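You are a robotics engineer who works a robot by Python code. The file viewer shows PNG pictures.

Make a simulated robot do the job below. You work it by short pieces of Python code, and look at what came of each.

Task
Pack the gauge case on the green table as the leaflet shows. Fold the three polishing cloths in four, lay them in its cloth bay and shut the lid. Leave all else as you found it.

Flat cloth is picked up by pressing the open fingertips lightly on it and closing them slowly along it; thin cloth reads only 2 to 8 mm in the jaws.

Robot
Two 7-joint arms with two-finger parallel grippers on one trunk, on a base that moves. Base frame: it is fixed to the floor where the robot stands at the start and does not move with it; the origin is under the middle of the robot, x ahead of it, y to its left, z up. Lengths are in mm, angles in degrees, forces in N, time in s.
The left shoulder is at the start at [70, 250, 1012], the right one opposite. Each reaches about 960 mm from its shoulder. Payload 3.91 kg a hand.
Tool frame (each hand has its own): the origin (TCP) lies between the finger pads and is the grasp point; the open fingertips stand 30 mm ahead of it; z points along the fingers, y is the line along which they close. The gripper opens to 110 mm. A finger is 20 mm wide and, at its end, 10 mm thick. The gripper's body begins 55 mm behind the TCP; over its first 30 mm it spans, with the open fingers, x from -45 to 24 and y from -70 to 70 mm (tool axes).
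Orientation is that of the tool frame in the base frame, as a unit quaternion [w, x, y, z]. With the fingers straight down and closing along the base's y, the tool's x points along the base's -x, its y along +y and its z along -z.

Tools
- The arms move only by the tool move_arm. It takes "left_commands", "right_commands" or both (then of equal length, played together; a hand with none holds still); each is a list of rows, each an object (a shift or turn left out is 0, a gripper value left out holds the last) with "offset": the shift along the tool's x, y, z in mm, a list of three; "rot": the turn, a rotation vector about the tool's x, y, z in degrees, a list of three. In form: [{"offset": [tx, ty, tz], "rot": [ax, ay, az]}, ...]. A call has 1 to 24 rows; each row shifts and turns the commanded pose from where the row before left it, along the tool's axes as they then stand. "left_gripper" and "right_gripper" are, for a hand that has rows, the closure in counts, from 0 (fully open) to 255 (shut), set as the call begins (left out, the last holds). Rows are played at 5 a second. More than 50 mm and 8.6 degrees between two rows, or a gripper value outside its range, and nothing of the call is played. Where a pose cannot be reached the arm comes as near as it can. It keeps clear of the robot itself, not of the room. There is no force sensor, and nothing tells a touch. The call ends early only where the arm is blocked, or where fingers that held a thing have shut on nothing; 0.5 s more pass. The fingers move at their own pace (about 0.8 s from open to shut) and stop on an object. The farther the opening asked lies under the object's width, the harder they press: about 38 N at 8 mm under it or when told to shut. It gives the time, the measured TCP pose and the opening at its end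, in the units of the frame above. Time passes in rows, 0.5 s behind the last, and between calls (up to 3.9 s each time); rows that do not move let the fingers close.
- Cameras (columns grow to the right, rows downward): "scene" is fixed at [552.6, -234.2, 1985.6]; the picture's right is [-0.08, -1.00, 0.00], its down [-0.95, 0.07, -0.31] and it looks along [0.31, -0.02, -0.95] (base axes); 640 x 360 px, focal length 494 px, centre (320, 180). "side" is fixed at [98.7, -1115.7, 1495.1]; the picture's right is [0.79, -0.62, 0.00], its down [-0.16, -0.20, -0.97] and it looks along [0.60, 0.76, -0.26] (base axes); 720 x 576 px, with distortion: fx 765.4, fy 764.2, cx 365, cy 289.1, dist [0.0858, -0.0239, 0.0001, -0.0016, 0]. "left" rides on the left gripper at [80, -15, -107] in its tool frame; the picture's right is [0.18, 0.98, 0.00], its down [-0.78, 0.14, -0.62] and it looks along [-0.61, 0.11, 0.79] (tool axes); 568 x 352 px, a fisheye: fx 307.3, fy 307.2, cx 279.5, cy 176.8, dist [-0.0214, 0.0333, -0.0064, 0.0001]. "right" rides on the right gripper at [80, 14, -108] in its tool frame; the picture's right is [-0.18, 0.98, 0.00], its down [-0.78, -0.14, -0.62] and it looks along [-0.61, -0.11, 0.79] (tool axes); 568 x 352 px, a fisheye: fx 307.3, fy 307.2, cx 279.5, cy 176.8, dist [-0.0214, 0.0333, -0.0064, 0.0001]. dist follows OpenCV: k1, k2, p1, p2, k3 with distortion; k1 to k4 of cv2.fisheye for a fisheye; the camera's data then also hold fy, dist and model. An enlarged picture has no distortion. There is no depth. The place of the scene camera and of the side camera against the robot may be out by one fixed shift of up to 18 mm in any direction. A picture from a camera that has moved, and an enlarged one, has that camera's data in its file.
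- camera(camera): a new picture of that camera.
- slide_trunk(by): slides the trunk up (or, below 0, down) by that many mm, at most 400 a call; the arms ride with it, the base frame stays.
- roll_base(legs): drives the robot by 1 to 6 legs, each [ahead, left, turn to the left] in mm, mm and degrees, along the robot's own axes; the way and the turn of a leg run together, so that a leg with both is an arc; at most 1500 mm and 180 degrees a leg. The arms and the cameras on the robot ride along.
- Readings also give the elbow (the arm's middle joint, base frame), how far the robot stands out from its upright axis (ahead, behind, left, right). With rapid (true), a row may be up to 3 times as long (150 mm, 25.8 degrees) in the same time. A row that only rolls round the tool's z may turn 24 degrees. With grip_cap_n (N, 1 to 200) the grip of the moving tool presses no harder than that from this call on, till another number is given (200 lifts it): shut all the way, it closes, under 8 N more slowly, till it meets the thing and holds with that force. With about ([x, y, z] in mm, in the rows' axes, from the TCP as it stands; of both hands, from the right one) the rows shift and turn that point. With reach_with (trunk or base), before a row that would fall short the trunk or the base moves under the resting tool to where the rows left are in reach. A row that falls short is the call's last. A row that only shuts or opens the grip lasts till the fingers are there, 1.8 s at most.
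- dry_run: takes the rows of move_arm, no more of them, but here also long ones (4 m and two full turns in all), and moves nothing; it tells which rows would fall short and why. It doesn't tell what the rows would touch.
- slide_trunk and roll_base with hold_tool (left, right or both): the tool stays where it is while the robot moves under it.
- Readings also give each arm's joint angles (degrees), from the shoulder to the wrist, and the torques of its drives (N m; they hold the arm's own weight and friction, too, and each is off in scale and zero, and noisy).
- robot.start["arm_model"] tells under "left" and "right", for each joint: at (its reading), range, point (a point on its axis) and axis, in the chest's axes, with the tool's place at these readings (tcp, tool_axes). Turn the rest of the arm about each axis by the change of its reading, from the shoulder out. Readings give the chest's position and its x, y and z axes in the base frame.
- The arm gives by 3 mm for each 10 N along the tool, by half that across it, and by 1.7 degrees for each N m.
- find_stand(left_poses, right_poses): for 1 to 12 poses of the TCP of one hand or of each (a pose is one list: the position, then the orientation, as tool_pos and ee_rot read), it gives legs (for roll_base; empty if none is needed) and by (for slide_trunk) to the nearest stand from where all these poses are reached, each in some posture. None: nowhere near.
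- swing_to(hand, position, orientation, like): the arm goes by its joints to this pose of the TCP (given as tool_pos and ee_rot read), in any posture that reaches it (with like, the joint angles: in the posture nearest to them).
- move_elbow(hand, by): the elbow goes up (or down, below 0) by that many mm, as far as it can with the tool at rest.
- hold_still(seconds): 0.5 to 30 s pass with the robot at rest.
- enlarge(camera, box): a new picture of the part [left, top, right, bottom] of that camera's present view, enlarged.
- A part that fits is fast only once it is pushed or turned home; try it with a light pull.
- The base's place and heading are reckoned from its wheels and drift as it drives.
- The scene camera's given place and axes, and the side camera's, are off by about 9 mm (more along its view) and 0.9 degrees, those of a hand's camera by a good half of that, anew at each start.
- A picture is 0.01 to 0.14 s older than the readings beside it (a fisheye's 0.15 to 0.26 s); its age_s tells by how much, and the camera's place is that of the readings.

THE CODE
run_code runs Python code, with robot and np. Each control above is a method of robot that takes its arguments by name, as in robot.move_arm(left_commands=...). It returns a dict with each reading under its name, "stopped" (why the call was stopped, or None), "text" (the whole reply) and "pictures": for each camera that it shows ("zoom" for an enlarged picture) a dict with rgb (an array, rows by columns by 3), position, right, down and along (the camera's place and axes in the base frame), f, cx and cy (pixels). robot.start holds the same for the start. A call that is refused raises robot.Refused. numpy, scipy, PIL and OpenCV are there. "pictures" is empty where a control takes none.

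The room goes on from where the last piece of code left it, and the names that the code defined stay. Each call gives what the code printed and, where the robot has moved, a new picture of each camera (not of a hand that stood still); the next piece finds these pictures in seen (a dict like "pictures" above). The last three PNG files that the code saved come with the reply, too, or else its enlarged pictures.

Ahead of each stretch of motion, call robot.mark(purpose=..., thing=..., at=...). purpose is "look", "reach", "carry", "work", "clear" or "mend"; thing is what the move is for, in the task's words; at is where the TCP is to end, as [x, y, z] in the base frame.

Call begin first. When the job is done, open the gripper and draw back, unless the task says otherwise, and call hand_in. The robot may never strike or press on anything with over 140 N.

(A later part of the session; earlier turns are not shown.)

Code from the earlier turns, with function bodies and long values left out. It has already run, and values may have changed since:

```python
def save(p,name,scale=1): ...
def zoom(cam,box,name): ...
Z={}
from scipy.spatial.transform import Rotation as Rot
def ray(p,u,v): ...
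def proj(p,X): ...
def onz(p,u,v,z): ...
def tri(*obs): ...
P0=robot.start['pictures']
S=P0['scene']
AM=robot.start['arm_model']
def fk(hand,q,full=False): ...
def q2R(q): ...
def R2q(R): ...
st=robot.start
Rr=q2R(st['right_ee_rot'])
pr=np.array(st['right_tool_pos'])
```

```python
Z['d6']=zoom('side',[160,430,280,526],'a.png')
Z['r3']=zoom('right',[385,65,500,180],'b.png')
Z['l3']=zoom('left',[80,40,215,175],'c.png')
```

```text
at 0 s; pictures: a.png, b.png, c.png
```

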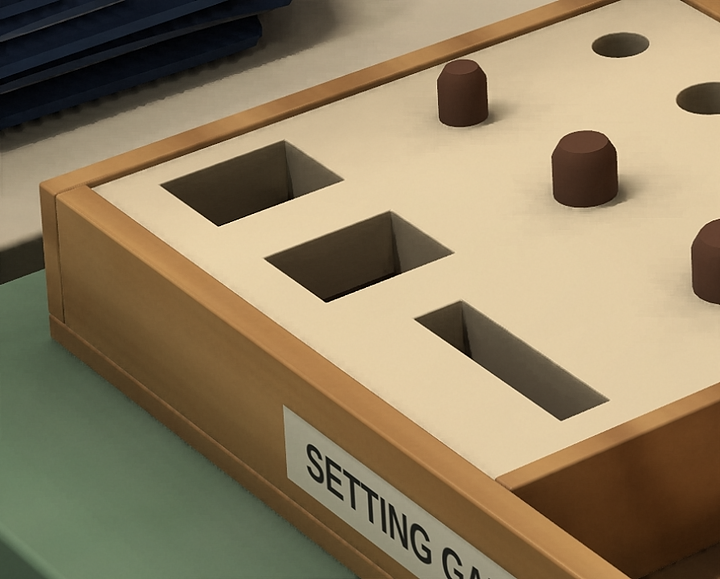

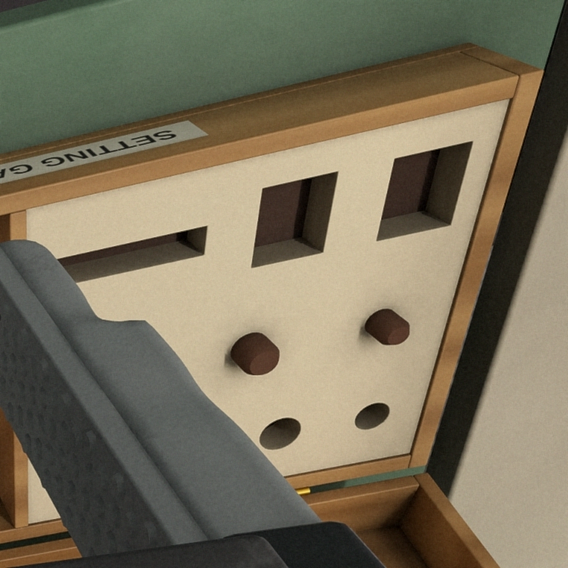

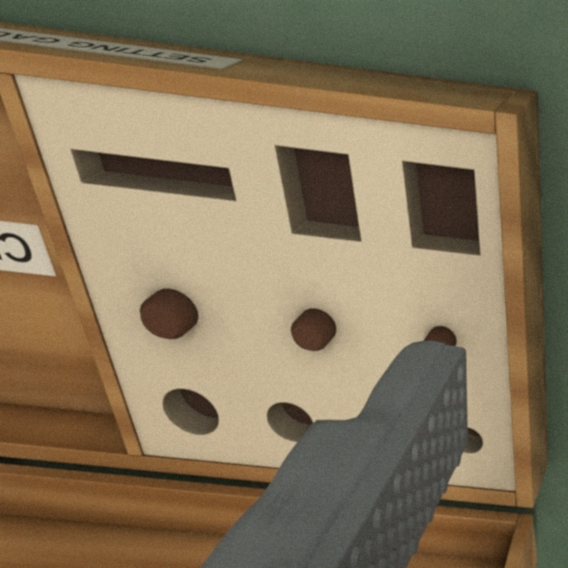

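```python
from scipy.optimize import least_squares
# views: pictures with camera name, told tool pose, and stand index
def tag(p,cam,rd=None,stand=0,vid=None):
    p['cam']=cam; p['stand']=stand
    if cam in('left','right'):
        p['tp']=np.array(rd[cam+'_tool_pos'],float); p['tR']=q2R(rd[cam+'_ee_rot']); p['vid']=vid
    return p
for k,p in Z.items():
    cam={'s':'scene','d':'side','r':'right','l':'left'}[k[0]]; tag(p,cam,st,0,cam+'0')
for c,p in P0.items(): tag(p,c,st,0,c+'0')
CAL={c:np.zeros(6) for c in ['scene','side','left','right']}
VE={}   # per view tool error
BE={0:np.zeros(3)}  # per stand base error (dx,dy,dyaw about origin)
def rv(v): return Rot.from_rotvec(np.radians(v)).as_matrix()
def cor(p,cal=None,ve=None,be=None,world=True):
    cal=CAL if cal is None else cal; ve=VE if ve is None else ve; be=BE if be is None else be
    q=dict(p); c=cal[p['cam']]; A=np.array([p['right'],p['down'],p['along']],float).T; o=np.array(p['position'],float)
    if p['cam'] in('scene','side'):
        o=o+c[:3]; A=rv(c[3:])@A
    else:
        tp,tR=p['tp'],p['tR']
        o=o+tR@c[:3]; A=tR@rv(c[3:])@tR.T@A
        if world:
            e=ve.get(p['vid'])
            if e is not None:
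                E=rv(e[3:]); o=tp+e[:3]+E@(o-tp); A=E@A
            b=be.get(p['stand'])
            if b is not None:
                B=rv([0,0,b[2]]); c0=np.array([700,-400,0.]); o=c0+B@(o-c0)+np.array([b[0],b[1],0]); A=B@A
    q['position']=o; q['right'],q['down'],q['along']=A.T
    return q
OBS=[]
def ob(p,**pts):
    for n,(u,v) in pts.items(): OBS.append((p,n,u,v))
ob(Z['s7'],v1BL=(67.5,142),v1BR=(158.5,129.5),v1FL=(74,259),v1FR=(166,246),v2BL=(226,120),v2BR=(316.5,107.5),v2FL=(234.5,236.5),v2FR=(326,223),sBL=(385,134),sBR=(579,107),sFL=(388.5,177),sFR=(583,149.5))
ob(Z['d6'],v1FL=(161,185),v1BL=(285,141),v1BR=(344,180),v1FR=(219,226),v2FL=(264,258),v2BL=(391,211),v2BR=(454,253),v2FR=(326,303),sFL=(414,319),sBL=(463,300),sBR=(610,401),sFR=(561,421))
ob(Z['r3'],v1FL=(472,142),v1FR=(395,158),v1BL=(452,224.5),v1BR=(377,240),v2FL=(338,172),v2FR=(262,188),v2BL=(323,251),v2BR=(251,267),sFL=(208,226),sBL=(205,254),h1=(372,416),h2=(280,433.5))
ob(Z['l3'],v1FL=(475,169),v1FR=(402.5,161),v1BL=(480,254.5),v1BR=(412,248),v2FL=(349,154),v2FR=(275.5,145.5),v2BL=(361,241),v2BR=(292,234),sFL=(230,167),sFR=(71,150),sBL=(236,200),sBR=(81,183),h4=(191,411.5))
ob(Z['s6'],h1=(88.5,138),h2=(215.5,120.5),h3=(348,102.5),h4=(490,83),p1=(110,297),p2=(286,271),p3=(481.5,244))
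ob(Z['d5'],h1=(232.5,133),h2=(324,186),h3=(423.5,244),h4=(538,310.5),p1=(75,154),p2=(196.5,229.5),p3=(344,319.5))
ob(Z['s1'],green=(182,292),slabFL=(276,107),slabFR=(376,99.5),slabNL=(277.5,123),slabNR=(378,115),V1a=(212,60),V1b=(241,109),V1c=(204,128),V1d=(174.5,80))
ob(Z['rg'],green=(382.5,175),slabFL=(249,472),slabFR=(71,497),slabNL=(239,446),slabNR=(60,471),V1a=(376,531),V1b=(312,466),V1c=(378,432),V1d=(440,498))
ob(Z['d1'],V1a=(225,507),V1d=(152,486),V1c=(109,541))
ob(Z['s5'],pinkFL=(205,202)); ob(Z['r1'],pinkFL=(420,417))
ob(Z['l1'],beige=(66,42)); ob(Z['d4'],beige=(73,392)); ob(Z['r2'],beige=(385,122))
ob(Z['d3'],knob=(205.5,114)); ob(P0['scene'],knob=(261.5,163.5))
TOOLOBS=[]  # (pic, point in tool frame, u, v)
TOOLOBS+=[(Z['rf1'],(10,-55,30),319,138),(Z['rf1'],(-10,-55,30),387,297),(Z['rf2'],(10,55,30),128,177),(Z['rf2'],(-10,55,30),123,342)]
PLANE=['v1BL','v1BR','v1FL','v1FR','v2BL','v2BR','v2FL','v2FR','sBL','sBR','sFL','sFR','h1','h2','h3','h4']
PT={}
def ba(show=True,tw=0.7):
    names=sorted({n for _,n,_,_ in OBS}); 
    names=[n for n in names if sum(1 for o in OBS if o[1]==n)>=2]
    for n in names:
        if n not in PT: PT[n]=tri(*[(cor(p),u,v) for p,m,u,v in OBS if m==n])[0]
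    vids=sorted({p['vid'] for p,_,_,_ in OBS if 'vid' in p}); stands=sorted({p['stand'] for p,_,_,_ in OBS if 'vid' in p and p['stand']>0})
    cams=list(CAL)
    x0=np.concatenate([CAL[c] for c in cams]+[VE.get(v,np.zeros(6)) for v in vids]+[BE.get(s,np.zeros(3)) for s in stands]+[PT[n] for n in names])
    groups={}
    for p,n,u,v in OBS:
        if n in names: groups.setdefault(id(p),[p,[],[]]); groups[id(p)][1].append(n); groups[id(p)][2].append((u,v))
    def un(x):
        i=0; cal={}; ve={}; be={0:np.zeros(3)}; pt={}
        for c in cams: cal[c]=x[i:i+6]; i+=6
        for v in vids: ve[v]=x[i:i+6]; i+=6
        for s in stands: be[s]=x[i:i+3]; i+=3
        for n in names: pt[n]=x[i:i+3]; i+=3
        return cal,ve,be,pt
    def res(x,detail=False):
        cal,ve,be,pt=un(x); r=[]; D=[]
        for p,ns,uv in groups.values():
            e=proj(cor(p,cal,ve,be),[pt[n] for n in ns])-np.array(uv); r.append(e.ravel()/1.0); D+=[(p['cam'],p.get('vid'),n,ee) for n,ee in zip(ns,e)]
        for p,X,u,v in TOOLOBS:
            q=cor(p,cal,ve,be,world=False); W=p['tp']+p['tR']@np.array(X,float); e=proj(q,W)[0]-np.array([u,v]); mm=e*np.linalg.norm(W-q['position'])/p['f']; r.append(mm/tw); D.append(('tool',p['vid'],X,mm))
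        for c in cams: r.append(cal[c]/(np.array([9,9,9,.6,.6,.6]) if c in('scene','side') else np.array([3,3,3,.35,.35,.35])))
        for v in vids: r.append(ve[v]/np.array([2,2,2,.25,.25,.25]))
        for s in stands: r.append(be[s]/np.array([15,15,1.]))
        zs=np.array([pt[n][2] for n in PLANE]); r.append((zs-zs.mean())/0.1)
        return D if detail else np.concatenate(r)
    s=least_squares(res,x0,loss='soft_l1',f_scale=2.0,x_scale='jac',max_nfev=30)
    cal,ve,be,pt=un(s.x); CAL.update(cal); VE.update(ve); BE.update(be); PT.update(pt)
    if show:
        with np.printoptions(precision=2):
            for c in cams: print(c,CAL[c])
            print('VE',VE,'BE',BE)
            for d in res(s.x,True):
                if np.abs(d[3]).max()>2 or d[0]=='tool': print(d)
ba()
for n in PT: print(n,PT[n])
```

```text
scene [  1.13   1.74 -31.18   0.18   0.1    0.21]
side [-5.71  1.14 -7.2  -0.24  0.23 -0.05]
left [ 4.51 -2.18 -4.42  0.33  0.17  0.18]
right [-0.51  1.21 -6.87 -0.41  0.19  0.12]
VE {'left0': array([-1.8 , -0.93,  1.82, -0.14,  0.07, -0.08]), 'right0': array([ 3.02,  0.61,  1.85,  0.18,  0.15, -0.06])} BE {0: array([0., 0., 0.])}
('right', 'right0', 'v1BL', array([-2.19,  0.05]))
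('right', 'right0', 'beige', array([16.17, -0.55]))
('tool', 'right0', (10, -55, 30), array([-0.33, -0.33]))
('tool', 'right0', (-10, -55, 30), array([0.25, 0.15]))
('tool', 'right0', (10, 55, 30), array([-0.03, -0.5 ]))
('tool', 'right0', (-10, 55, 30), array([0.05, 0.47]))
V1a [ 794.7 -470.4  843.6]
V1b [ 759.2 -486.1  842.6]
V1c [ 747.3 -457.9  843. ]
V1d [ 783.4 -442.8  842.6]
beige [351.9  89.2 797.3]
green [ 637.7 -427.7  853.7]
h1 [750.5  19.2 849.8]
h2 [753.6 -28.3 849.8]
h3 [756.7 -77.9 849.8]
h4 [ 760.  -131.5  849.8]
knob [ 877.6 -144.3 1086.3]
p1 [689.6   7.6 866.1]
p2 [693.8 -56.  865.9]
p3 [ 698.4 -127.3  866. ]
pinkFL [ 570.5 -688.   807.1]
sBL [635.5 -88.  849.8]
sBR [ 639.9 -158.8  849.8]
sFL [620.3 -88.7 849.8]
sFR [ 624.8 -159.4  849.8]
slabFL [ 759.1 -510.7  840.9]
slabFR [ 759.4 -580.9  840.2]
slabNL [ 748.2 -511.4  838.5]
slabNR [ 748.9 -582.   836.9]
v1BL [640.9  26.8 849.8]
v1BR [643.   -6.1 849.8]
v1FL [600.2  24.3 849.8]
v1FR [602.2  -8.5 849.8]
v2BL [644.5 -30.7 849.8]
v2BR [646.7 -63.6 849.8]
v2FL [603.8 -33.  849.8]
v2FR [605.9 -66.1 849.7]
at 0 s; pictures: none, as the robot has not moved
```

```python
OBS[:]=[o for o in OBS if not(o[1]=='beige' and o[0] is Z['r2'])]
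Z['s8']=zoom('scene',[140,140,250,260],'a.png')
Z['s9']=zoom('scene',[340,80,470,225],'b.png')
Z['d7']=zoom('side',[400,280,660,520],'c.png')
for k in ['s8','s9']: tag(Z[k],'scene')
tag(Z['d7'],'side')
```

```text
at 0 s; pictures: a.png, b.png, c.png
```

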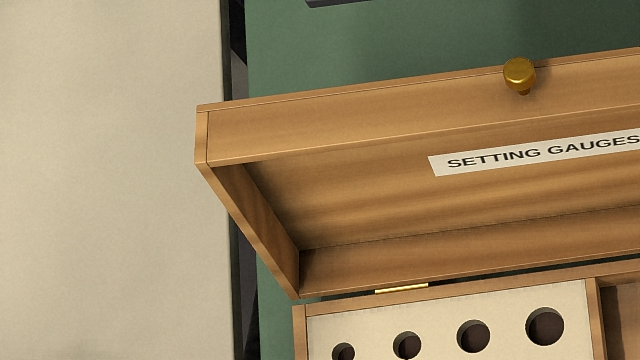

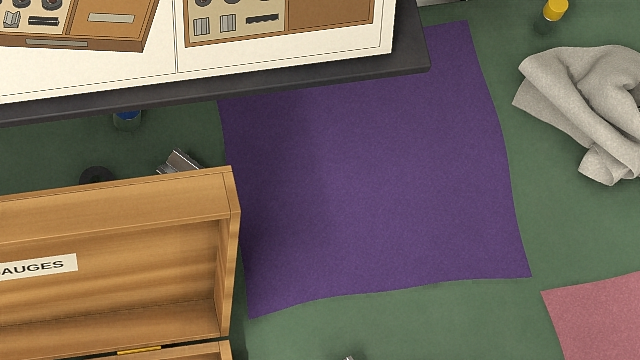

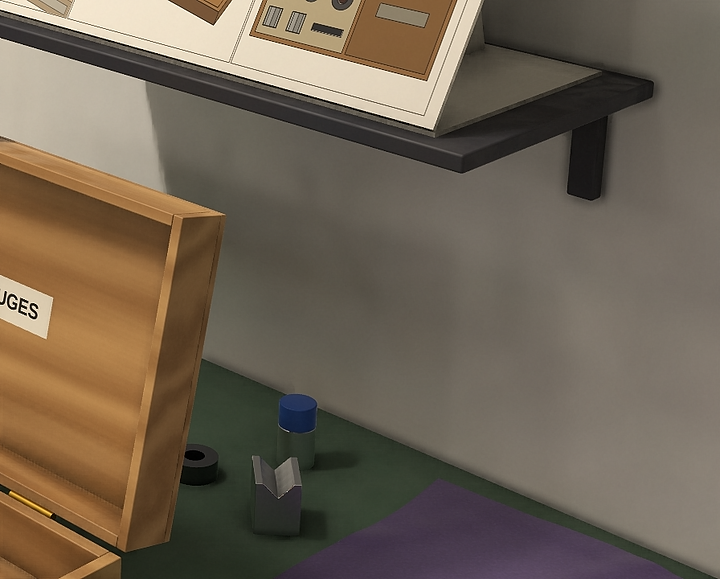

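```python
ob(Z['s9'],lidTRb=(232,166),lidTRf=(240,211),shelfFR=(430,66),purFL=(250,318),lidBRf=(229,337))
ob(Z['d7'],lidTRb=(225,214),lidTRf=(181,218),shelfFR=(464,155),lidBRf=(127,551))
ob(Z['d1'],purFL=(158,447),ringS=(178,183),V2a=(336,186),blue=(338,99))
ob(Z['s4'],V2a=(352,177))
ob(Z['s8'],lidTLb=(197,105),lidTLf=(196,163)); ob(Z['d3'],lidTLb=(80,91),lidTLf=(53,93))
ob(Z['s3'],cFL=(60,352),cFR=(597,277),cBL=(46,73),cBR=(551,6)); ob(Z['d2'],cFL=(23,198),cFR=(516,562),cBL=(364,81)); ob(Z['d1'],cBR=(63,341))
ba()
for n in PT:
    if n[0] not in 'vhp' and n not in PLANE or n.startswith('pu'): print(n,PT[n])
ZT=802
C={k:cor(p) for k,p in Z.items()}; Sc=cor(S)
print('shelf back',onz(C['d7'],653,84,PT['shelfFR'][2]), 'shelf FL',onz(Sc,190,138,PT['shelfFR'][2]))
o,d=ray(C['d7'],463,172); print('shelf under',o+d*(PT['shelfFR'][0]-o[0])/d[0])
print('table back',onz(C['d1'],190,33,ZT),onz(C['d1'],719,258,ZT),onz(C['s2'],467,16,ZT))
print('table front',onz(C['d4'],373,300,ZT),onz(C['r1'],218,472,ZT),onz(C['s5'],0,252,ZT),onz(C['s5'],639,161,ZT))
print('case bottom',tri((C['d6'],50,341),(C['r3'],470,43)),tri((C['d6'],50,341),(C['l3'],505,88)))
for n,(k,u,v,z) in dict(ringL=('s1',386,190,820),yellow=('s2',253,59,854),red=('s2',431,166,854),ringM=('s2',471,283,820),ringS=('d1',178,183,820),blue=('d1',338,99,854),V2=('d1',305,207,843)).items(): print(n,onz(C[k],u,v,z))
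print('blue',tri((C['s4'],263,106),(C['d1'],338,99)),'ringS',tri((C['s4'],209,236),(C['d1'],178,183)))
```

```text
scene [  7.51   1.86 -22.2    0.13   0.22   0.26]
side [ -9.54 -13.69  -3.68  -0.31   0.27  -0.07]
left [ 3.65 -0.1  -4.5   0.11  0.11  0.13]
right [-0.06  1.66 -5.93 -0.28 -0.08  0.2 ]
VE {'left0': array([-1.47, -0.05,  1.75, -0.06,  0.05, -0.07]), 'right0': array([ 1.56,  0.5 , -0.75,  0.12,  0.  , -0.11])} BE {0: array([0., 0., 0.])}
('side', None, 'lidTLb', array([ 2.47, -0.26]))
('scene', None, 'purFL', array([-0.95,  2.26]))
('tool', 'right0', (10, -55, 30), array([-0.54, -0.21]))
('tool', 'right0', (-10, -55, 30), array([0.11, 0.25]))
('tool', 'right0', (10, 55, 30), array([ 0.16, -0.48]))
('tool', 'right0', (-10, 55, 30), array([0.24, 0.52]))
V1a [ 802.9 -475.   834.6]
V1b [ 766.7 -490.8  833.8]
V1c [ 754.7 -462.1  834. ]
V1d [ 791.5 -446.9  833.6]
beige [351.8  94.8 788.1]
green [ 643.4 -431.3  843.5]
knob [ 887.1 -143.4 1081.3]
slabFL [ 766.7 -515.9  832.1]
slabFR [ 767.  -587.4  831.3]
slabNL [ 755.6 -516.6  829.5]
slabNR [ 756.3 -588.5  827.9]
V2a [1026.2 -331.1  833.5]
cBL [798.2  60.6 841.7]
cBR [ 823.8 -362.1  843.9]
cFL [576.9  47.  843.4]
cFR [ 602.7 -375.8  843.4]
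lidBRf [ 827.8 -362.7  847. ]
lidTLb [ 888.    68.9 1053.8]
lidTLf [ 847.8   66.1 1059.4]
lidTRb [ 916.  -354.6 1054.5]
lidTRf [ 874.9 -355.8 1062.2]
purFL [ 854.3 -389.3  795.5]
shelfFR [ 958.3 -502.7 1126.2]
shelf back [1172.7 -492.7 1126.2] shelf FL [ 929.5  -18.9 1126.2]
shelf under [ 958.3 -503.5 1116.1]
table back [1136.8 -128.6  802. ] [1159.1 -449.6  802. ] [1205.3 -965.6  802. ]
table front [507.3  63.6 802. ] [ 598.1 -999.7  802. ] [ 555.5 -567.3  802. ] [ 579.5 -961.1  802. ]
case bottom (array([577. ,  48.8, 790.5]), [0.7, 0.7]) (array([573. ,  33.2, 800.3]), [3.1, 3.1])
ringL [ 704.5 -587.5  820. ]
yellow [1147.  -728.4  854. ]
red [1029.9 -865.8  854. ]
ringM [ 929.7 -895.   820. ]
ringS [ 988.5 -266.   820. ]
blue [1061.8 -299.   854. ]
V2 [ 986.9 -347.   843. ]
blue (array([1070.3, -287.4,  845.4]), [3.6, 3.6]) ringS (array([1006.6, -250.3,  807.6]), [1.3, 1.3])
at 0 s; pictures: none, as the robot has not moved
```

```python
def Rx(a): a=np.radians(a); c,s=np.cos(a),np.sin(a); return np.array([[1,0,0],[0,c,-s],[0,s,c]])
def Ry(a): a=np.radians(a); c,s=np.cos(a),np.sin(a); return np.array([[c,0,s],[0,1,0],[-s,0,c]])
def Rz(a): a=np.radians(a); c,s=np.cos(a),np.sin(a); return np.array([[c,-s,0],[s,c,0],[0,0,1]])
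D0=np.diag([-1.,1,-1])
def HR(az,pitch,flip=True,roll=0):
    # fingers point down, leaning by pitch toward azimuth az; flip: camera on the far (upper) side
    return Rz(az)@Ry(-pitch)@D0@Rz((180 if flip else 0)+roll)
LIM=np.array(AM['right']['range'])
q4s=np.linspace(2,144,300); wv=np.array([np.array([20,0,-400])+Ry(-a)@np.array([-20,0,-370]) for a in q4s]); wd=np.linalg.norm(wv,axis=1)
i0=int(np.argmax(wd))
def ik(hand,p,R,stand,phi):
    bx,by,th,zc=stand; B=Rz(th); sg=-1 if hand=='right' else 1
    Sh=np.array([bx,by,zc])+B@np.array([70,sg*250,0]); W=np.array(p)-190*R[:,2]
    w=B.T@(W-Sh); d=np.linalg.norm(w)
    if d>wd[i0]-3 or d<wd[-1]: return None
    q4=np.interp(-d,-wd[i0:],q4s[i0:]); w0=np.array([20,0,-400])+Ry(-q4)@np.array([-20,0,-370]); n0=w0/np.linalg.norm(w0)
    e0=np.array([20,0,-400.]); u0=e0-n0*(e0@n0); u0/=np.linalg.norm(u0)
    n=w/d; up=np.array([0,0,1.])-n*n[2]; up/=np.linalg.norm(up); out=sg*np.cross(up,n)
    u=np.cos(np.radians(phi))*out+np.sin(np.radians(phi))*up   # phi 0: elbow outward, 90: up
    Rs=np.stack([n,u,np.cross(n,u)],1)@np.stack([n0,u0,np.cross(n0,u0)],0)
    b=-np.degrees(np.arcsin(Rs[1,2])); a=np.degrees(np.arctan2(Rs[0,2],Rs[2,2])); c=np.degrees(np.arctan2(Rs[1,0],Rs[1,1]))
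    q1=-a; q2=sg*b; q3=sg*c
    if q1<-120: q1+=360
    M=(Rs@Ry(-q4)).T@B.T@R@D0
    q6=np.degrees(np.arccos(np.clip(M[2,2],-1,1))); a5=np.degrees(np.arctan2(-M[1,2],-M[0,2])); a7=np.degrees(np.arctan2(-M[2,1],M[2,0]))
    qa=np.array([q1,q2,q3,q4,sg*a5,q6,sg*a7]); wr=lambda x:(x+180)%360-180
    qb=qa.copy(); qb[4]=wr(qa[4]+180); qb[5]=-q6; qb[6]=wr(qa[6]+180)
    return qa,qb,Sh,Sh+B@Rs@e0,W
for h in['right','left']:
    for phi in (50,60,70): print(h,phi,ik(h,st[h+'_tool_pos'],q2R(st[h+'_ee_rot']),(0,0,0,1012),phi)[::3])
TH=3.45; TO=np.array([577.,47,0]); TR=Rz(TH)
def sdbox(P,lo,hi):
    q=np.maximum(np.array(lo)-P,P-np.array(hi)); return np.linalg.norm(np.maximum(q,0),axis=1)+np.minimum(q.max(1),0)
ENV=dict(zt=800,lid=True)
def sdf(P):
    Q=(P-TO)@TR; out={}
    out['table']=sdbox(Q,[-55,-1040,ENV['zt']-30],[570,45,ENV['zt']])
    out['case']=sdbox(Q,[0,-424,790],[222,0,ENV['zt']+52])
    if ENV['lid']:
        L=(Q-np.array([226,0,847]))@Ry(12.5); out['lid']=sdbox(L,[0,-424,0],[44,2,222])
        out['knob']=sdbox(L,[12,-222,220],[32,-200,246])
    out['shelf']=sdbox(Q,[346,-575,1112],[570,-85,1130])
    L=(Q-np.array([358,0,1130]))@Ry(20); out['leaflet']=sdbox(L,[0,-545,0],[200,-112,320])
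    out['wall']=565-Q[:,0]
    out['beige']=sdbox(Q,[-225,55,0],[570,1200,870])
    return out
def body(p,R,Sh,E,W):
    P=[];r=[];nm=[]
    for t in np.linspace(0.2,1,6): P.append(Sh+t*(E-Sh)); r.append(68); nm.append('upper')
    for t in np.linspace(0.1,1,9): P.append(E+t*(W-E)); r.append(62-14*t); nm.append('fore')
    for z in(-190,-160,-130,-105): P.append(p+R@np.array([0,0,z])); r.append(52 if z==-190 else 45); nm.append('wrist')
    for x in(-45,24):
        for y in(-70,0,70):
            for z in(-55,-90): P.append(p+R@np.array([x,y,z])); r.append(0); nm.append('grip')
    P.append(p+R@np.array([88,0,-118])); r.append(30); nm.append('cam')
    return np.array(P),np.array(r),nm
def clear(p,R,Sh,E,W):
    P,r,nm=body(np.array(p,float),R,Sh,E,W); best=(1e9,)
    for k,d in sdf(P).items():
        d=d-r
        if k in('table','case'): d=d+np.array([20 if n=='grip' else 0 for n in nm])
        i=int(np.argmin(d))
        if d[i]<best[0]: best=(round(float(d[i])),k,nm[i])
    return best
def score(hand,p,R,stand,phis=(0,15,30,45,60,75)):
    best=(-999,None)
    for phi in phis:
        s=ik(hand,p,R,stand,phi)
        if s is None: return best
        q=s[0]; jm=np.minimum(q-LIM[:,0],LIM[:,1]-q); jm[3]=min(q[3]-15,144-q[3])
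        c=clear(p,R,*s[2:]); sc=min(c[0],jm.min()*4)
        if sc>best[0]: best=(round(sc),phi,c,q.round())
    return best
T=dict(yellow=([1147,-730,835],[-20,0],[30,40]),red=([1030,-867,835],[-40,-20],[20,30,40]),ringM=([930,-896,830],[-30],[0,20,30]),
 blue=([1068,-290,835],[45,60,80],[30,40]),ringS=([1003,-253,830],[60,75,90,105],[25,35]),V2=([1000,-338,840],[58],[25,35]),
 h1=([755,20,870],[30,60,90],[25,35]),pk=([626,8,870],[3.5,93.5],[0,25]),pk2=([630,-48,870],[3.5],[25,35]))
import time; t0=time.time(); out=[]
for bx in(300,350):
  for by in(-280,-360,-440):
    for th in(0,20,35):
      for zc in(1060,1160):
        stand=(bx,by,th,zc); d={}
        for n,(p,azs,pts) in T.items(): d[n]=max(score('right',p,HR(a,t),stand,(10,35,60))[0] for a in azs for t in pts)
        out.append((min(d.values()),stand,d))
out.sort(key=lambda x:-x[0])
for o in out[:14]: print(o)
print(time.time()-t0)
```

```text
right 50 (array([ 177.3,   28.5, -164.1,   94.9,  -28.5,   90.3, -163.9]), array([ 106.1, -436.2, 1364.7]))
right 60 (array([ 178.9,   21.6, -171.8,   94.9,  -21.8,   87. , -170.8]), array([  97. , -394.6, 1384.5]))
right 70 (array([ 179.5,   14.5, -179.1,   94.9,  -14.8,   84.6, -178.1]), array([  93.5, -350.1, 1399.1]))
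left 50 (array([ 155.2,   20. , -136.2,   83.4,  -30.8,   90.6, -142.3]), array([ 242.8,  373.9, 1351.4]))
left 60 (array([ 159.4,   15.1, -145.1,   83.4,  -23.5,   87.5, -148.4]), array([ 222.1,  342.9, 1370.7]))
left 70 (array([ 162.8,    9.6, -153.5,   83.4,  -15.8,   85.2, -154.9]), array([ 204.3,  307.6, 1384.9]))
(20, (300, -280, 20, 1160), {'yellow': 21, 'red': 89, 'ringM': 83, 'blue': 34, 'ringS': 27, 'V2': 20, 'h1': 46, 'pk': 68, 'pk2': 40})
(20, (300, -360, 20, 1160), {'yellow': 21, 'red': 89, 'ringM': 81, 'blue': 31, 'ringS': 23, 'V2': 20, 'h1': 38, 'pk': 43, 'pk2': 36})
(19, (350, -280, 20, 1160), {'yellow': 21, 'red': 89, 'ringM': 28, 'blue': 29, 'ringS': 19, 'V2': 20, 'h1': 46, 'pk': 57, 'pk2': 23})
(13, (350, -360, 20, 1160), {'yellow': 21, 'red': 89, 'ringM': 13, 'blue': 31, 'ringS': 17, 'V2': 20, 'h1': 21, 'pk': 27, 'pk2': 17})
(9, (300, -280, 0, 1060), {'yellow': 21, 'red': 89, 'ringM': 90, 'blue': 46, 'ringS': 33, 'V2': 20, 'h1': 22, 'pk': 38, 'pk2': 9})
(5, (300, -360, 20, 1060), {'yellow': 21, 'red': 27, 'ringM': 5, 'blue': 46, 'ringS': 39, 'V2': 20, 'h1': 45, 'pk': 58, 'pk2': 36})
(2, (300, -280, 0, 1160), {'yellow': 21, 'red': 89, 'ringM': 90, 'blue': 46, 'ringS': 28, 'V2': 20, 'h1': 16, 'pk': 32, 'pk2': 2})
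(-1, (300, -440, 20, 1160), {'yellow': 21, 'red': 89, 'ringM': 90, 'blue': 31, 'ringS': 23, 'V2': 20, 'h1': 16, 'pk': 31, 'pk2': -1})
(-2, (350, -360, 20, 1060), {'yellow': 21, 'red': 7, 'ringM': -2, 'blue': 46, 'ringS': 37, 'V2': 20, 'h1': 33, 'pk': 43, 'pk2': 11})
(-3, (300, -280, 20, 1060), {'yellow': 21, 'red': -3, 'ringM': 8, 'blue': 46, 'ringS': 40, 'V2': 20, 'h1': 46, 'pk': 68, 'pk2': 58})
(-7, (300, -440, 20, 1060), {'yellow': 21, 'red': 89, 'ringM': -7, 'blue': 46, 'ringS': 40, 'V2': 20, 'h1': 20, 'pk': 36, 'pk2': 5})
(-8, (350, -280, 0, 1060), {'yellow': 21, 'red': 89, 'ringM': 90, 'blue': 46, 'ringS': 43, 'V2': 20, 'h1': 16, 'pk': 27, 'pk2': -8})
(-13, (350, -280, 20, 1060), {'yellow': 21, 'red': 11, 'ringM': -13, 'blue': 46, 'ringS': 38, 'V2': 20, 'h1': 46, 'pk': 68, 'pk2': 37})
(-14, (350, -280, 0, 1160), {'yellow': 21, 'red': 89, 'ringM': 90, 'blue': 37, 'ringS': 31, 'V2': 20, 'h1': 16, 'pk': 20, 'pk2': -14})
1.4262638092041016
at 0 s; pictures: none, as the robot has not moved
```

```python
from scipy.spatial.transform import Slerp
RD=dict(st); STAND=[0]; NV=[0]; LOG=[]
CMD={h:(np.array(st[h+'_tool_pos'],float),q2R(st[h+'_ee_rot'])) for h in('left','right')}
def pose(h): return np.array(RD[h+'_tool_pos'],float),q2R(RD[h+'_ee_rot'])
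def upd(r):
    for k,v in r.items():
        if k not in('pictures','text'): RD[k]=v
    NV[0]+=1; LOG.append({k:v for k,v in r.items() if k not in('pictures','text')})
def ang(A,B): return np.degrees(Rot.from_matrix(A.T@B).magnitude())
def dense(wps,blend=40):
    P=[];Q=[]
    for (p0,R0),(p1,R1) in zip(wps[:-1],wps[1:]):
        p0=np.array(p0,float);p1=np.array(p1,float); L=max(np.linalg.norm(p1-p0),ang(R0,R1)*5.8); n=max(2,int(L/1.0))
        t=np.linspace(0,1,n,endpoint=False); P.append(p0+t[:,None]*(p1-p0)); Q.append(Slerp([0,1],Rot.from_matrix([R0,R1]))(t).as_quat())
    P=np.vstack(P+[np.array(wps[-1][0],float)[None]]); Q=np.vstack(Q+[Rot.from_matrix(wps[-1][1]).as_quat()[None]])
    for i in range(1,len(Q)):
        if Q[i]@Q[i-1]<0: Q[i]*=-1
    X=np.hstack([P,Q]); Y=X.copy(); N=len(X)
    if len(wps)>2 and blend:
        for i in range(N):
            k=min(int(blend),i,N-1-i); Y[i]=X[i-k:i+k+1].mean(0)
    return Y
def sample(wps,v=45,n=None,blend=40,w=8.3,ease=True):
    Y=dense(wps,blend); Rs=Rot.from_quat(Y[:,3:])
    ds=np.maximum(np.linalg.norm(np.diff(Y[:,:3],axis=0),axis=1)/v,np.degrees((Rs[:-1].inv()*Rs[1:]).magnitude())/w)+1e-9
    s=np.concatenate([[0],np.cumsum(ds)])
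    def prof(n):
        g=np.ones(n)
        if ease and n>=3: g[0]=0.6; g[-1]=0.4
        if ease and n>=6: g[-2]=0.75
        return g
    if n is None:
        n=1
        while prof(n).sum()<s[-1]: n+=1
    g=prof(n); t=np.cumsum(g)/g.sum()*s[-1]
    Yi=np.stack([np.interp(t,s,Y[:,k]) for k in range(7)],1)
    return [(y[:3],Rot.from_quat(y[3:]).as_matrix()) for y in Yi]
def torows(start,poses):
    p,R=start; rows=[]
    for p1,R1 in poses:
        rows.append({'offset':[round(float(a),3) for a in R.T@(p1-p)],'rot':[round(float(a),3) for a in np.degrees(Rot.from_matrix(R.T@R1).as_rotvec())]}); p,R=p1,R1
    return rows
def cnt(w): return int(np.clip(round(255*(1-w/110)),0,255))
def cstand():
    c=RD['chest position']; return (c[0],c[1],RD['robot x, y, heading'][2],c[2])
def curphi(h):
    p,R=pose(h); e=np.array(RD[h+'_elbow']); best=None
    for phi in range(-60,121,1):
        s=ik(h,p,R,cstand(),phi)
        if s is None: return None
        d=np.linalg.norm(s[3]-e)
        if best is None or d<best[0]: best=(d,phi)
    return best[1]
def status(hs=('right',)):
    print('t',RD['time'],'stopped',RD['stopped'],'base',RD['robot x, y, heading'],'chest',RD['chest position'])
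    for h in hs:
        p,R=pose(h); print(h,p,'err',p-CMD[h][0],round(ang(R,CMD[h][1]),2),'open',RD[h+'_opening'],'q',RD[h+'_joint angles'],'elbow',RD[h+'_elbow'],'phi',curphi(h),'tq',RD[h+'_joint torques'])
def play(poses,grip={},quiet=False,**kw):
    # poses: dict hand -> list of poses
    n=len(next(iter(poses.values()))); k=int(np.ceil(n/24)); per=int(np.ceil(n/k))
    for i in range(0,n,per):
        a=dict(kw)
        for h,ps in poses.items():
            a[h+'_commands']=torows(CMD[h],ps[i:i+per])
            if h in grip and i==0: a[h+'_gripper']=cnt(grip[h])
        r=robot.move_arm(**a); upd(r)
        for h,ps in poses.items(): CMD[h]=ps[i:i+per][-1]
        if r['stopped']:
            print('STOPPED',r['text'])
            for h in poses: CMD[h]=pose(h)
            return False
    if not quiet: status(list(poses))
    return True
def go(h,wps,grip=None,v=45,n=None,blend=40,w=8.3,hold=0,quiet=False,**kw):
    ps=sample([CMD[h]]+list(wps),v,n,blend,w); ps+= [ps[-1]]*hold
    return play({h:ps},{} if grip is None else {h:grip},quiet,**kw)
def go2(wl,wr,gl=None,gr=None,v=45,n=None,blend=40,w=8.3,quiet=False,**kw):
    if n is None: n=max(len(sample([CMD['left']]+list(wl),v,None,blend,w)),len(sample([CMD['right']]+list(wr),v,None,blend,w)))
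    g={}; 
    if gl is not None: g['left']=gl
    if gr is not None: g['right']=gr
    return play({'left':sample([CMD['left']]+list(wl),v,n,blend,w),'right':sample([CMD['right']]+list(wr),v,n,blend,w)},g,quiet,**kw)
def check(h,wps,phis=(10,30,50),v=45,blend=40,w=8.3,stand=None,start=None,dry=True):
    s0=start or CMD[h]; ps=sample([s0]+list(wps),v,None,blend,w); print('rows',len(ps))
    for phi in phis:
        worst=(1e9,); jm=(1e9,)
        for i,(p,R) in enumerate(ps):
            s=ik(h,p,R,stand or cstand(),phi)
            if s is None: jm=(-999,'reach',i); continue
            c=clear(p,R,*s[2:]); m=np.minimum(s[0]-LIM[:,0],LIM[:,1]-s[0])
            if c[0]<worst[0]: worst=c+(i,)
            if m.min()<jm[0]: jm=(round(m.min()),'j%d'%(m.argmin()+1),i)
        print(' phi',phi,'clear',worst,'joint',jm,'end q',None if s is None else s[0].round())
    if dry and stand is None and start is None:
        k=int(np.ceil(len(ps)/24)); pp=ps[::-1][::k][::-1]
        print(' dry:',robot.dry_run(**{h+'_commands':torows(s0,pp)})['text'])
def shot(cam,box=None,name=None):
    p=robot.camera(camera=cam)['pictures'][cam] if box is None else robot.enlarge(camera=cam,box=[int(round(b)) for b in box])['pictures']['zoom']
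    vid=None
    if cam in('left','right'): vid=cam[0]+'_'.join('%.0f'%a for a in RD[cam+'_tool_pos'])
    tag(p,cam,RD,STAND[0],vid)
    if name: save(p,name)
    return p
def look(cam,X,half=50,name='a.png'):
    p=shot(cam); u,v=proj(cor(p,ve={}),X)[0]; H,W=p['rgb'].shape[:2]
    hx=half*(W/H if cam in('scene','side') else 1)
    u=np.clip(u,hx,W-hx); v=np.clip(v,half,H-half)
    return shot(cam,[u-hx,v-half,u+hx,v+half],name)
print('phi now',curphi('right'),curphi('left'))
Rg=HR(0,25); wp=[([560,-400,1080],HR(90,12)),([618,-431,935],Rg)]
check('right',wp)
robot.mark(purpose='reach',thing='green plug gauge',at=[618,-431,935])
go('right',wp,grip=60)
G1=look('right',[643,-431,830],70,'a.png')
```

```text
phi now 17 33
rows 24
 phi 10 clear (143, 'case', 'grip', 23) joint (6, 'j6', 0) end q [ 129.   66. -125.  104.  -90.   67.   35.]
 phi 30 clear (143, 'case', 'grip', 23) joint (-11, 'j3', 17) end q [ 149.   55. -155.  104.  -77.   51.   33.]
 phi 50 clear (143, 'case', 'grip', 23) joint (-28, 'j3', 17) end q [ 155.   40. -173.  104.  -58.   36.   24.]
 dry: every row is in reach
t 5.8 stopped None base [-3.1, -1.6, -0.2] chest [3.5, -0.9, 1012.7]
right [ 617.7 -429.5  935.9] err [-0.3  1.5  0.9] 0.36 open 59.7 q [128.3, 67.1, -123.2, 103.8, -89.7, 68.2, 35.1] elbow [211.1, -611.9, 1110.0] phi 9 tq [19.54, -9.7, 9.65, -2.16, -0.34, -0.26, -0.05]
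at 6 s; pictures: scene, right, side, a.png
```

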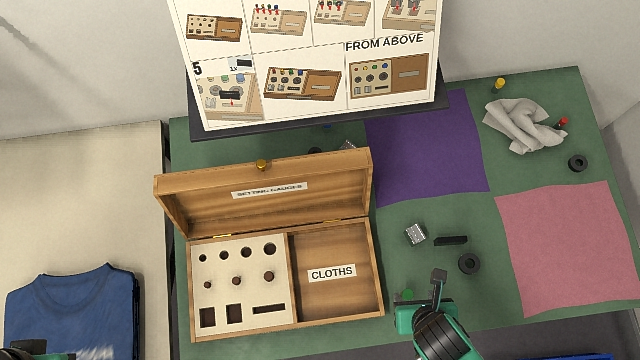

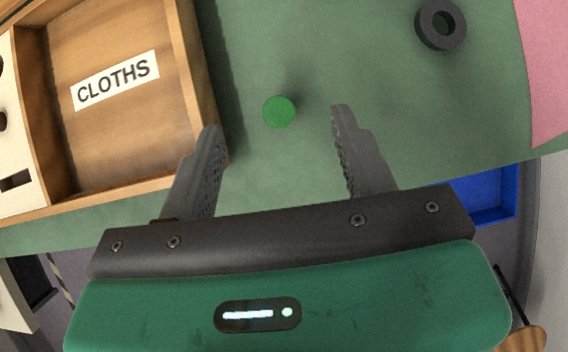

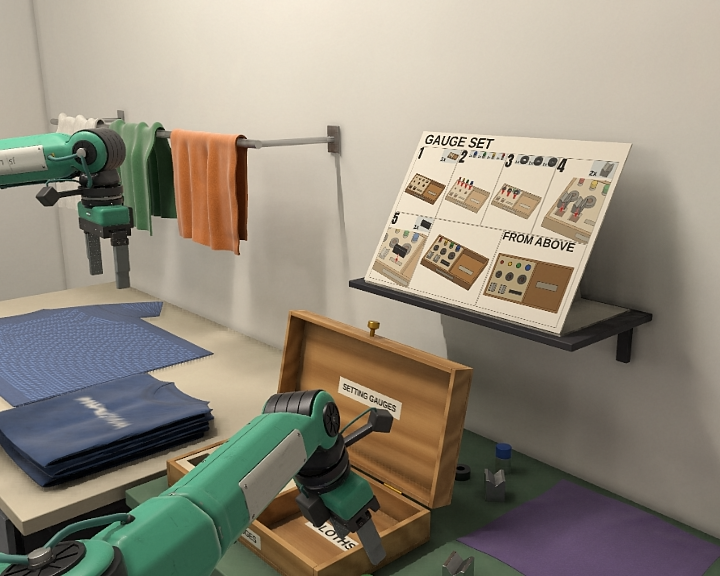

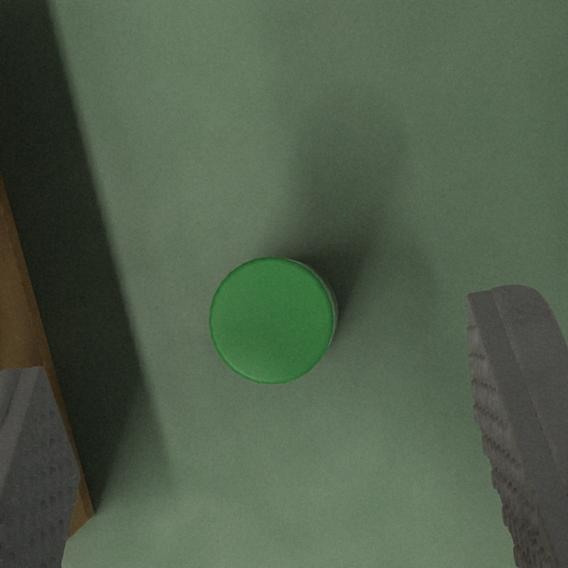

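```python
G2=shot('right',[0,20,230,250],'a.png')
G3=shot('right',[400,0,568,168],'b.png')
G4=shot('right',[185,50,365,230],'c.png')
```

```text
at 6 s; pictures: a.png, b.png, c.png
```

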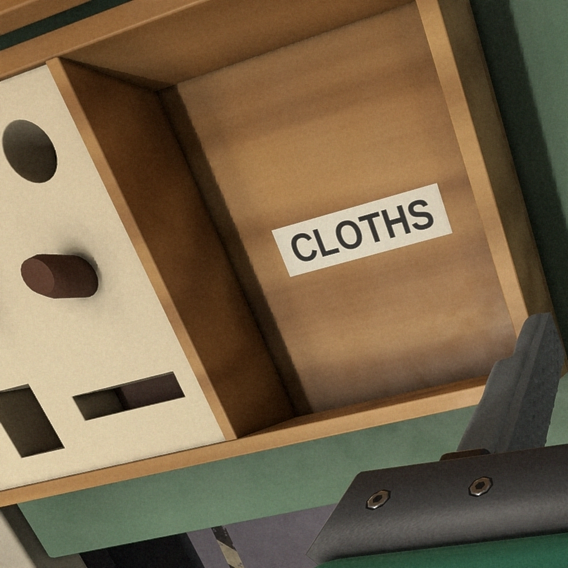

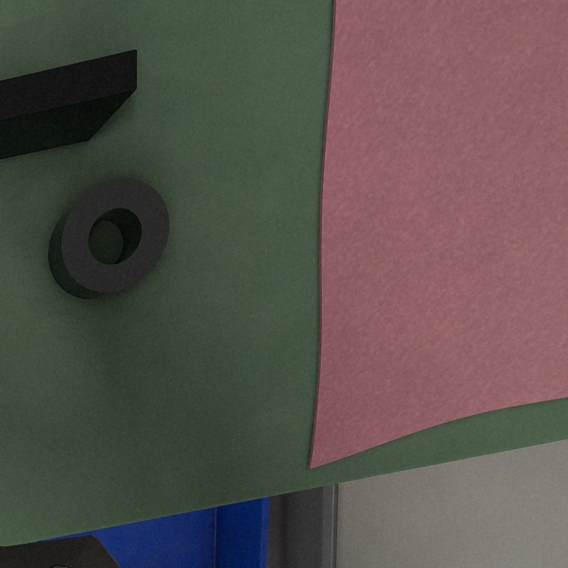

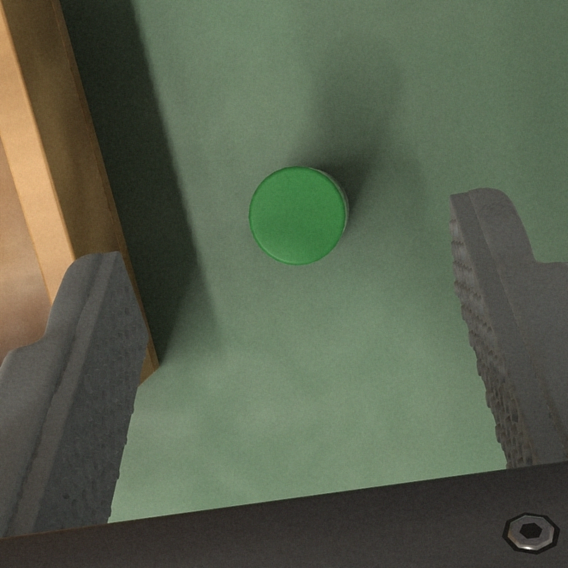

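```python
ob(G2,labBL=(272,230.5),labBR=(437.5,183),labFL=(290,277),labFR=(452.5,233),sBL=(72,396),sBR=(173.5,372),sFL=(85,420.5),sFR=(185.5,397),v2BR=(28,385),v2FR=(64,448.5),p3=(37,274))
ob(Z['s3'],labBL=(382.5,153),labBR=(513,135),labFL=(386,187),labFR=(517.5,169))
ob(Z['r0'],labBL=(301,285),labBR=(240,299),labFL=(299,271),labFR=(237,285))
ob(Z['l0'],labBL=(280,310),labBR=(190,300),labFL=(272,286),labFR=(178,276))
ob(Z['d2'],labFL=(473,408),labBL=(517,387))
ob(G3,pinkFL=(311,468),slabFR=(137,49.5),slabNR=(137,89),ringL=(115,236)); ob(Z['s1'],ringL=(386,190))
ob(G1,green=(272,320.5))
TOOLOBS+=[(G4,(10,-29.85,30),120,251.5),(G4,(10,29.85,30),450,194.5),(G4,(-10,-29.85,30),148,339),(G4,(-10,29.85,30),455,288)]
ba()
for n in ['green','h1','h2','h3','h4','p1','p2','p3','labBL','labFR','pinkFL','ringL','slabFR','slabNR','cFL','cFR','V1a']: print(n,PT[n])
def circ(p,pts,z):
    X=np.array([onz(p,u,v,z)[:2] for u,v in pts]); A=np.c_[2*X,np.ones(len(X))]; s=np.linalg.lstsq(A,(X**2).sum(1),rcond=None)[0]; r=np.sqrt(s[2]+s[:2]@s[:2])
    return np.array([s[0],s[1],z]),round(2*r,2),round(float(np.abs(np.linalg.norm(X-s[:2],axis=1)-r).max()),2)
print('green',circ(cor(G1),[(209,320),(335,320),(272,257),(272,383.5)],PT['green'][2]))
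zi=PT['h1'][2]
print('h3',circ(cor(Z['s6']),[(314.5,102.5),(381.5,102.5),(348,69),(348,136)],zi))
print('slot bottom',onz(cor(G2),112,387,zi))
# slot depth: the left end wall's foot seen in G2
o,d=ray(cor(G2),124,410); t=(PT['sFL'][1]-o[1])/d[1]; print(o+t*d)
o,d=ray(cor(G2),112,387); t=(PT['sBL'][1]-o[1])/d[1]; print(o+t*d)
o,d=ray(cor(G3),89,141); X=PT['slabNR']; t=((X[:2]-o[:2])@d[:2])/(d[:2]@d[:2]); print('slab foot',o+t*d)
print('case foot',tri((cor(Z['d6']),50,341),(cor(Z['r3']),470,43)))
```

```text
scene [  3.82   0.   -26.54   0.24   0.14   0.3 ]
side [-7.63 -5.84 -4.02 -0.3   0.23 -0.03]
left [ 4.35 -2.16 -6.    0.13  0.17  0.13]
right [ 0.19  0.3  -5.92 -0.45 -0.31  0.15]
VE {'left0': array([-1.69, -0.93,  2.15, -0.04,  0.08, -0.05]), 'right0': array([ 0.11,  1.78,  0.07,  0.04,  0.13, -0.09]), 'r618_-430_936': array([ 1.75, -0.45, -1.07, -0.07,  0.23, -0.06])} BE {0: array([0., 0., 0.])}
('side', None, 'lidTLb', array([ 2.58, -0.26]))
('scene', None, 'purFL', array([-0.92,  2.15]))
('tool', 'right0', (10, -55, 30), array([ 0.2 , -0.77]))
('tool', 'right0', (-10, -55, 30), array([ 0.86, -0.31]))
('tool', 'right0', (10, 55, 30), array([ 1.03, -1.13]))
('tool', 'right0', (-10, 55, 30), array([ 1.05, -0.16]))
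('tool', 'r618_-430_936', (10, -29.85, 30), array([-0.96,  0.37]))
('tool', 'r618_-430_936', (10, 29.85, 30), array([-1.42,  0.59]))
('tool', 'r618_-430_936', (-10, -29.85, 30), array([-0.4 ,  0.74]))
('tool', 'r618_-430_936', (-10, 29.85, 30), array([-0.86,  1.23]))
green [ 640.9 -429.3  848.4]
h1 [753.3  20.6 846.8]
h2 [756.5 -27.2 846.8]
h3 [759.6 -77.1 846.9]
h4 [ 763.1 -131.1  846.8]
p1 [691.9   8.8 863.3]
p2 [696.3 -55.2 863.1]
p3 [ 701.1 -126.9  863.2]
labBL [ 713.6 -212.4  808.4]
labFR [ 693.2 -323.2  807.9]
pinkFL [ 572.9 -692.2  801.7]
ringL [ 703.1 -588.1  811.6]
slabFR [ 763.5 -583.8  836.7]
slabNR [ 751.4 -584.2  835. ]
cFL [574.2  44.9 849.2]
cFR [ 600.2 -374.2  849.1]
V1a [ 798.6 -472.3  840.5]
green (array([ 640.8, -429.3,  848.4]), np.float64(24.21), 0.13)
h3 (array([759.8, -77.2, 846.8]), np.float64(25.38), 0.03)
slot bottom [ 638.9 -116.1  846.8]
[622.8 -88.2 827.1]
[638.4 -87.5 827.3]
slab foot [ 750.8 -584.7  796.9]
case foot (array([574.4,  46.8, 796.7]), [0.6, 0.6])
at 6 s; pictures: none, as the robot has not moved
```

```python
with np.printoptions(precision=4):
    for p in [P0['right'],Z['rf1'],G1,G2,G4,P0['left']]:
        print(p['tR'].T@(p['position']-p['tp']),(p['tR'].T@np.array([p['right'],p['down'],p['along']]).T).T.ravel(),p['age_s'])
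    print(RD['right_ee_rot'],RD['right_tool_pos'],G1['position'],G1['right'],G1['along'])
    r=robot.camera(camera='right'); print(r['text']); print(r.keys())
    q=RD['right_joint angles']; tcp,Rt=fk('right',q); A=np.array(RD['chest axes']); print(np.array(RD['chest position'])+A.T@tcp, CMD['right'][0])
    for p in [Z['rf1'],Z['rf2'],G4]: print(p['f'],p['cx'],p['cy'])
    def tocam(p,u,v): return np.array([(u-p['cx'])/p['f'],(v-p['cy'])/p['f']])
    print(tocam(Z['rf1'],319,138),tocam(G4,120,251.5),tocam(G4,450,194.5),tocam(Z['rf2'],128,177))
```

```text
[  79.9972   13.6895 -108.2371] [-0.1771  0.9842  0.0008 -0.7752 -0.1391 -0.6162 -0.6064 -0.1097  0.7875] 0.185
[  79.9972   13.6895 -108.2371] [-0.1771  0.9842  0.0008 -0.7752 -0.1391 -0.6162 -0.6064 -0.1097  0.7875] 0.185
[  80.8497   15.2741 -107.9504] [-0.1755  0.9845 -0.0019 -0.7752 -0.1395 -0.616  -0.6067 -0.1066  0.7878] 0.177
[  80.8497   15.2741 -107.9504] [-0.1755  0.9845 -0.0019 -0.7752 -0.1395 -0.616  -0.6067 -0.1066  0.7878] 0.177
[  80.8497   15.2741 -107.9504] [-0.1755  0.9845 -0.0019 -0.7752 -0.1395 -0.616  -0.6067 -0.1066  0.7878] 0.177
[  80.603   -14.5323 -107.4098] [ 0.178   0.984   0.0009 -0.7756  0.1409 -0.6152 -0.6055  0.1089  0.7884] 0.195
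[-0.003, 0.976, 0.001, 0.216] [617.7, -429.5, 935.9] [ 645.5 -445.4 1067.8] [-0.1567 -0.9846 -0.0777] [-0.218   0.1112 -0.9696]
taken
dict_keys(['stopped', 'text', 'taken', 'pictures'])
[ 614.9263 -429.15    939.1391] [ 618. -431.  935.]
1657.6 893.6 385.3
1522.5 -382.5 579.3
882.2 298.9 404.8
[-0.3466 -0.1492] [-0.2028 -0.1738] [ 0.1713 -0.2384] [ 0.3353 -0.2642]
at 6 s; pictures: none, as the robot has not moved
```

```python
def orth(M): U,_,V=np.linalg.svd(M); return U@V
MNT={'right':(np.array([80.3,14.5,-107.5]),orth(np.array([[-0.1769,0.9842,0],[-0.7753,-0.1396,-0.6159],[-0.6062,-0.1085,0.7878]]).T)),
     'left':(np.array([80.3,-14.5,-107.5]),orth(np.array([[0.1769,0.9842,0],[-0.7753,0.1396,-0.6159],[-0.6062,0.1085,0.7878]]).T))}
def retag(p):
    if p['cam'] in MNT:
        t,M=MNT[p['cam']]; A=orth(np.array([p['right'],p['down'],p['along']],float).T); p['tR']=A@M.T; p['tp']=np.array(p['position'])-p['tR']@t
    return p
_tag=tag
def tag(p,cam,rd=None,stand=0,vid=None): return retag(_tag(p,cam,rd,stand,vid))
for p in list(Z.values())+list(P0.values())+[G1,G2,G3,G4]: retag(p)
print(G1['tp'],ang(G1['tR'],CMD['right'][1]))
ba(tw=0.4)
for n in ['green','h1','h2','h3','h4','p1','p2','p3','labBL','labFR','pinkFL','ringL','slabFR','slabNR','cFL','cFR','V1a']: print(n,PT[n])
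print('green',circ(cor(G1),[(209,320),(335,320),(272,257),(272,383.5)],PT['green'][2]))
print('green told',tri((cor(G1,ve={}),272,320.5),(cor(Z['rg'],ve={}),382.5,175)))
ob(Z['d3'],green=(193,573)) if False else None
print('green from rg',circ(cor(Z['rg']),[(345,175),(420,175),(382.5,207),(382.5,143.5)],PT['green'][2]))
print('green from scene',circ(cor(Z['s1']),[(164.5,292),(200,292),(182,274),(182,310)],PT['green'][2]))
```

```text
[ 617.9 -430.6  936.5] 0.29927908926467855
scene [  3.78   0.06 -26.01   0.23   0.15   0.29]
side [-7.74 -5.57 -3.4  -0.3   0.23 -0.04]
left [ 4.37 -2.24 -6.52  0.13  0.17  0.14]
right [ 0.36  0.43 -6.64 -0.41 -0.35  0.17]
VE {'left0': array([-1.69, -0.96,  2.27, -0.05,  0.08, -0.06]), 'right0': array([ 0.08,  1.81, -0.05,  0.08,  0.16, -0.08]), 'r618_-430_936': array([ 1.81, -0.46, -1.07, -0.11,  0.21, -0.07])} BE {0: array([0., 0., 0.])}
('side', None, 'lidTLb', array([ 2.58, -0.26]))
('scene', None, 'purFL', array([-0.92,  2.15]))
('tool', 'right0', (10, -55, 30), array([-0.61, -0.17]))
('tool', 'right0', (-10, -55, 30), array([0.05, 0.23]))
('tool', 'right0', (10, 55, 30), array([-0.08, -0.51]))
('tool', 'right0', (-10, 55, 30), array([-0.04,  0.4 ]))
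('tool', 'r618_-430_936', (10, -29.85, 30), array([ 0.1 , -0.29]))
('tool', 'r618_-430_936', (10, 29.85, 30), array([-0.34, -0.11]))
('tool', 'r618_-430_936', (-10, -29.85, 30), array([0.68, 0.09]))
('tool', 'r618_-430_936', (-10, 29.85, 30), array([0.24, 0.55]))
green [ 640.7 -429.4  849.2]
h1 [753.2  20.5 847.7]
h2 [756.4 -27.4 847.7]
h3 [759.5 -77.3 847.7]
h4 [ 762.9 -131.2  847.7]
p1 [691.8   8.7 864.1]
p2 [696.1 -55.3 863.9]
p3 [ 700.9 -127.   864. ]
labBL [ 713.4 -212.5  809.2]
labFR [ 693.1 -323.3  808.7]
pinkFL [ 572.7 -692.2  802.5]
ringL [ 702.9 -588.1  812.4]
slabFR [ 763.3 -583.8  837.5]
slabNR [ 751.2 -584.3  835.8]
cFL [574.1  44.8 850. ]
cFR [ 600.  -374.2  850. ]
V1a [ 798.4 -472.3  841.4]
green (array([ 640.7, -429.3,  849.2]), np.float64(24.21), 0.13)
green told (array([ 639.1, -429.6,  855.2]), [0.6, 0.6])
green from rg (array([ 641. , -429.4,  849.2]), np.float64(23.81), 0.15)
green from scene (array([ 640.4, -429.4,  849.2]), np.float64(23.72), 0.03)
at 6 s; pictures: none, as the robot has not moved
```

```python
def tcp_for(X,R,ahead=18): return np.array(X,float)-ahead*R[:,2]
X=onz(cor(G1,ve={}),272,320.5,853); print(X)
pg=tcp_for(X-[0,0,8],Rg); print(pg)
robot.mark(purpose='reach',thing='green plug gauge',at=pg.tolist())
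go('right',[(pg+[0,0,35],Rg),(pg,Rg)],grip=46,v=25,blend=15)
def grip(h,w,**kw):
    return play({h:[CMD[h]]},{h:w},**kw)
G5=shot('right',[185,50,365,230],'a.png')
grip('right',0)
G6=shot('right',[185,50,365,230],'b.png')
```

```text
[ 639.3 -428.9  853. ]
[ 631.7 -428.9  861.3]
t 7.3 stopped None base [-3.1, -1.6, -0.2] chest [3.5, -1.0, 1011.1]
right [ 631.  -427.2  862.2] err [-0.7  1.7  0.9] 0.27 open 46.5 q [117.7, 66.7, -121.2, 103.5, -96.4, 61.7, 37.9] elbow [229.0, -611.0, 1082.7] phi 12 tq [20.76, -6.59, 9.95, -1.46, -0.47, -0.22, -0.02]
t 8.9 stopped None base [-3.1, -1.6, -0.2] chest [3.7, -1.1, 1011.2]
right [ 631.3 -427.9  862.9] err [-0.4  1.   1.6] 0.23 open 23.4 q [117.7, 66.7, -121.1, 103.3, -96.0, 61.8, 37.6] elbow [229.0, -611.0, 1082.7] phi 12 tq [22.01, -6.88, 11.34, -2.03, -0.35, -0.42, -0.04]
at 9 s; pictures: scene, right, side, a.png, b.png
```

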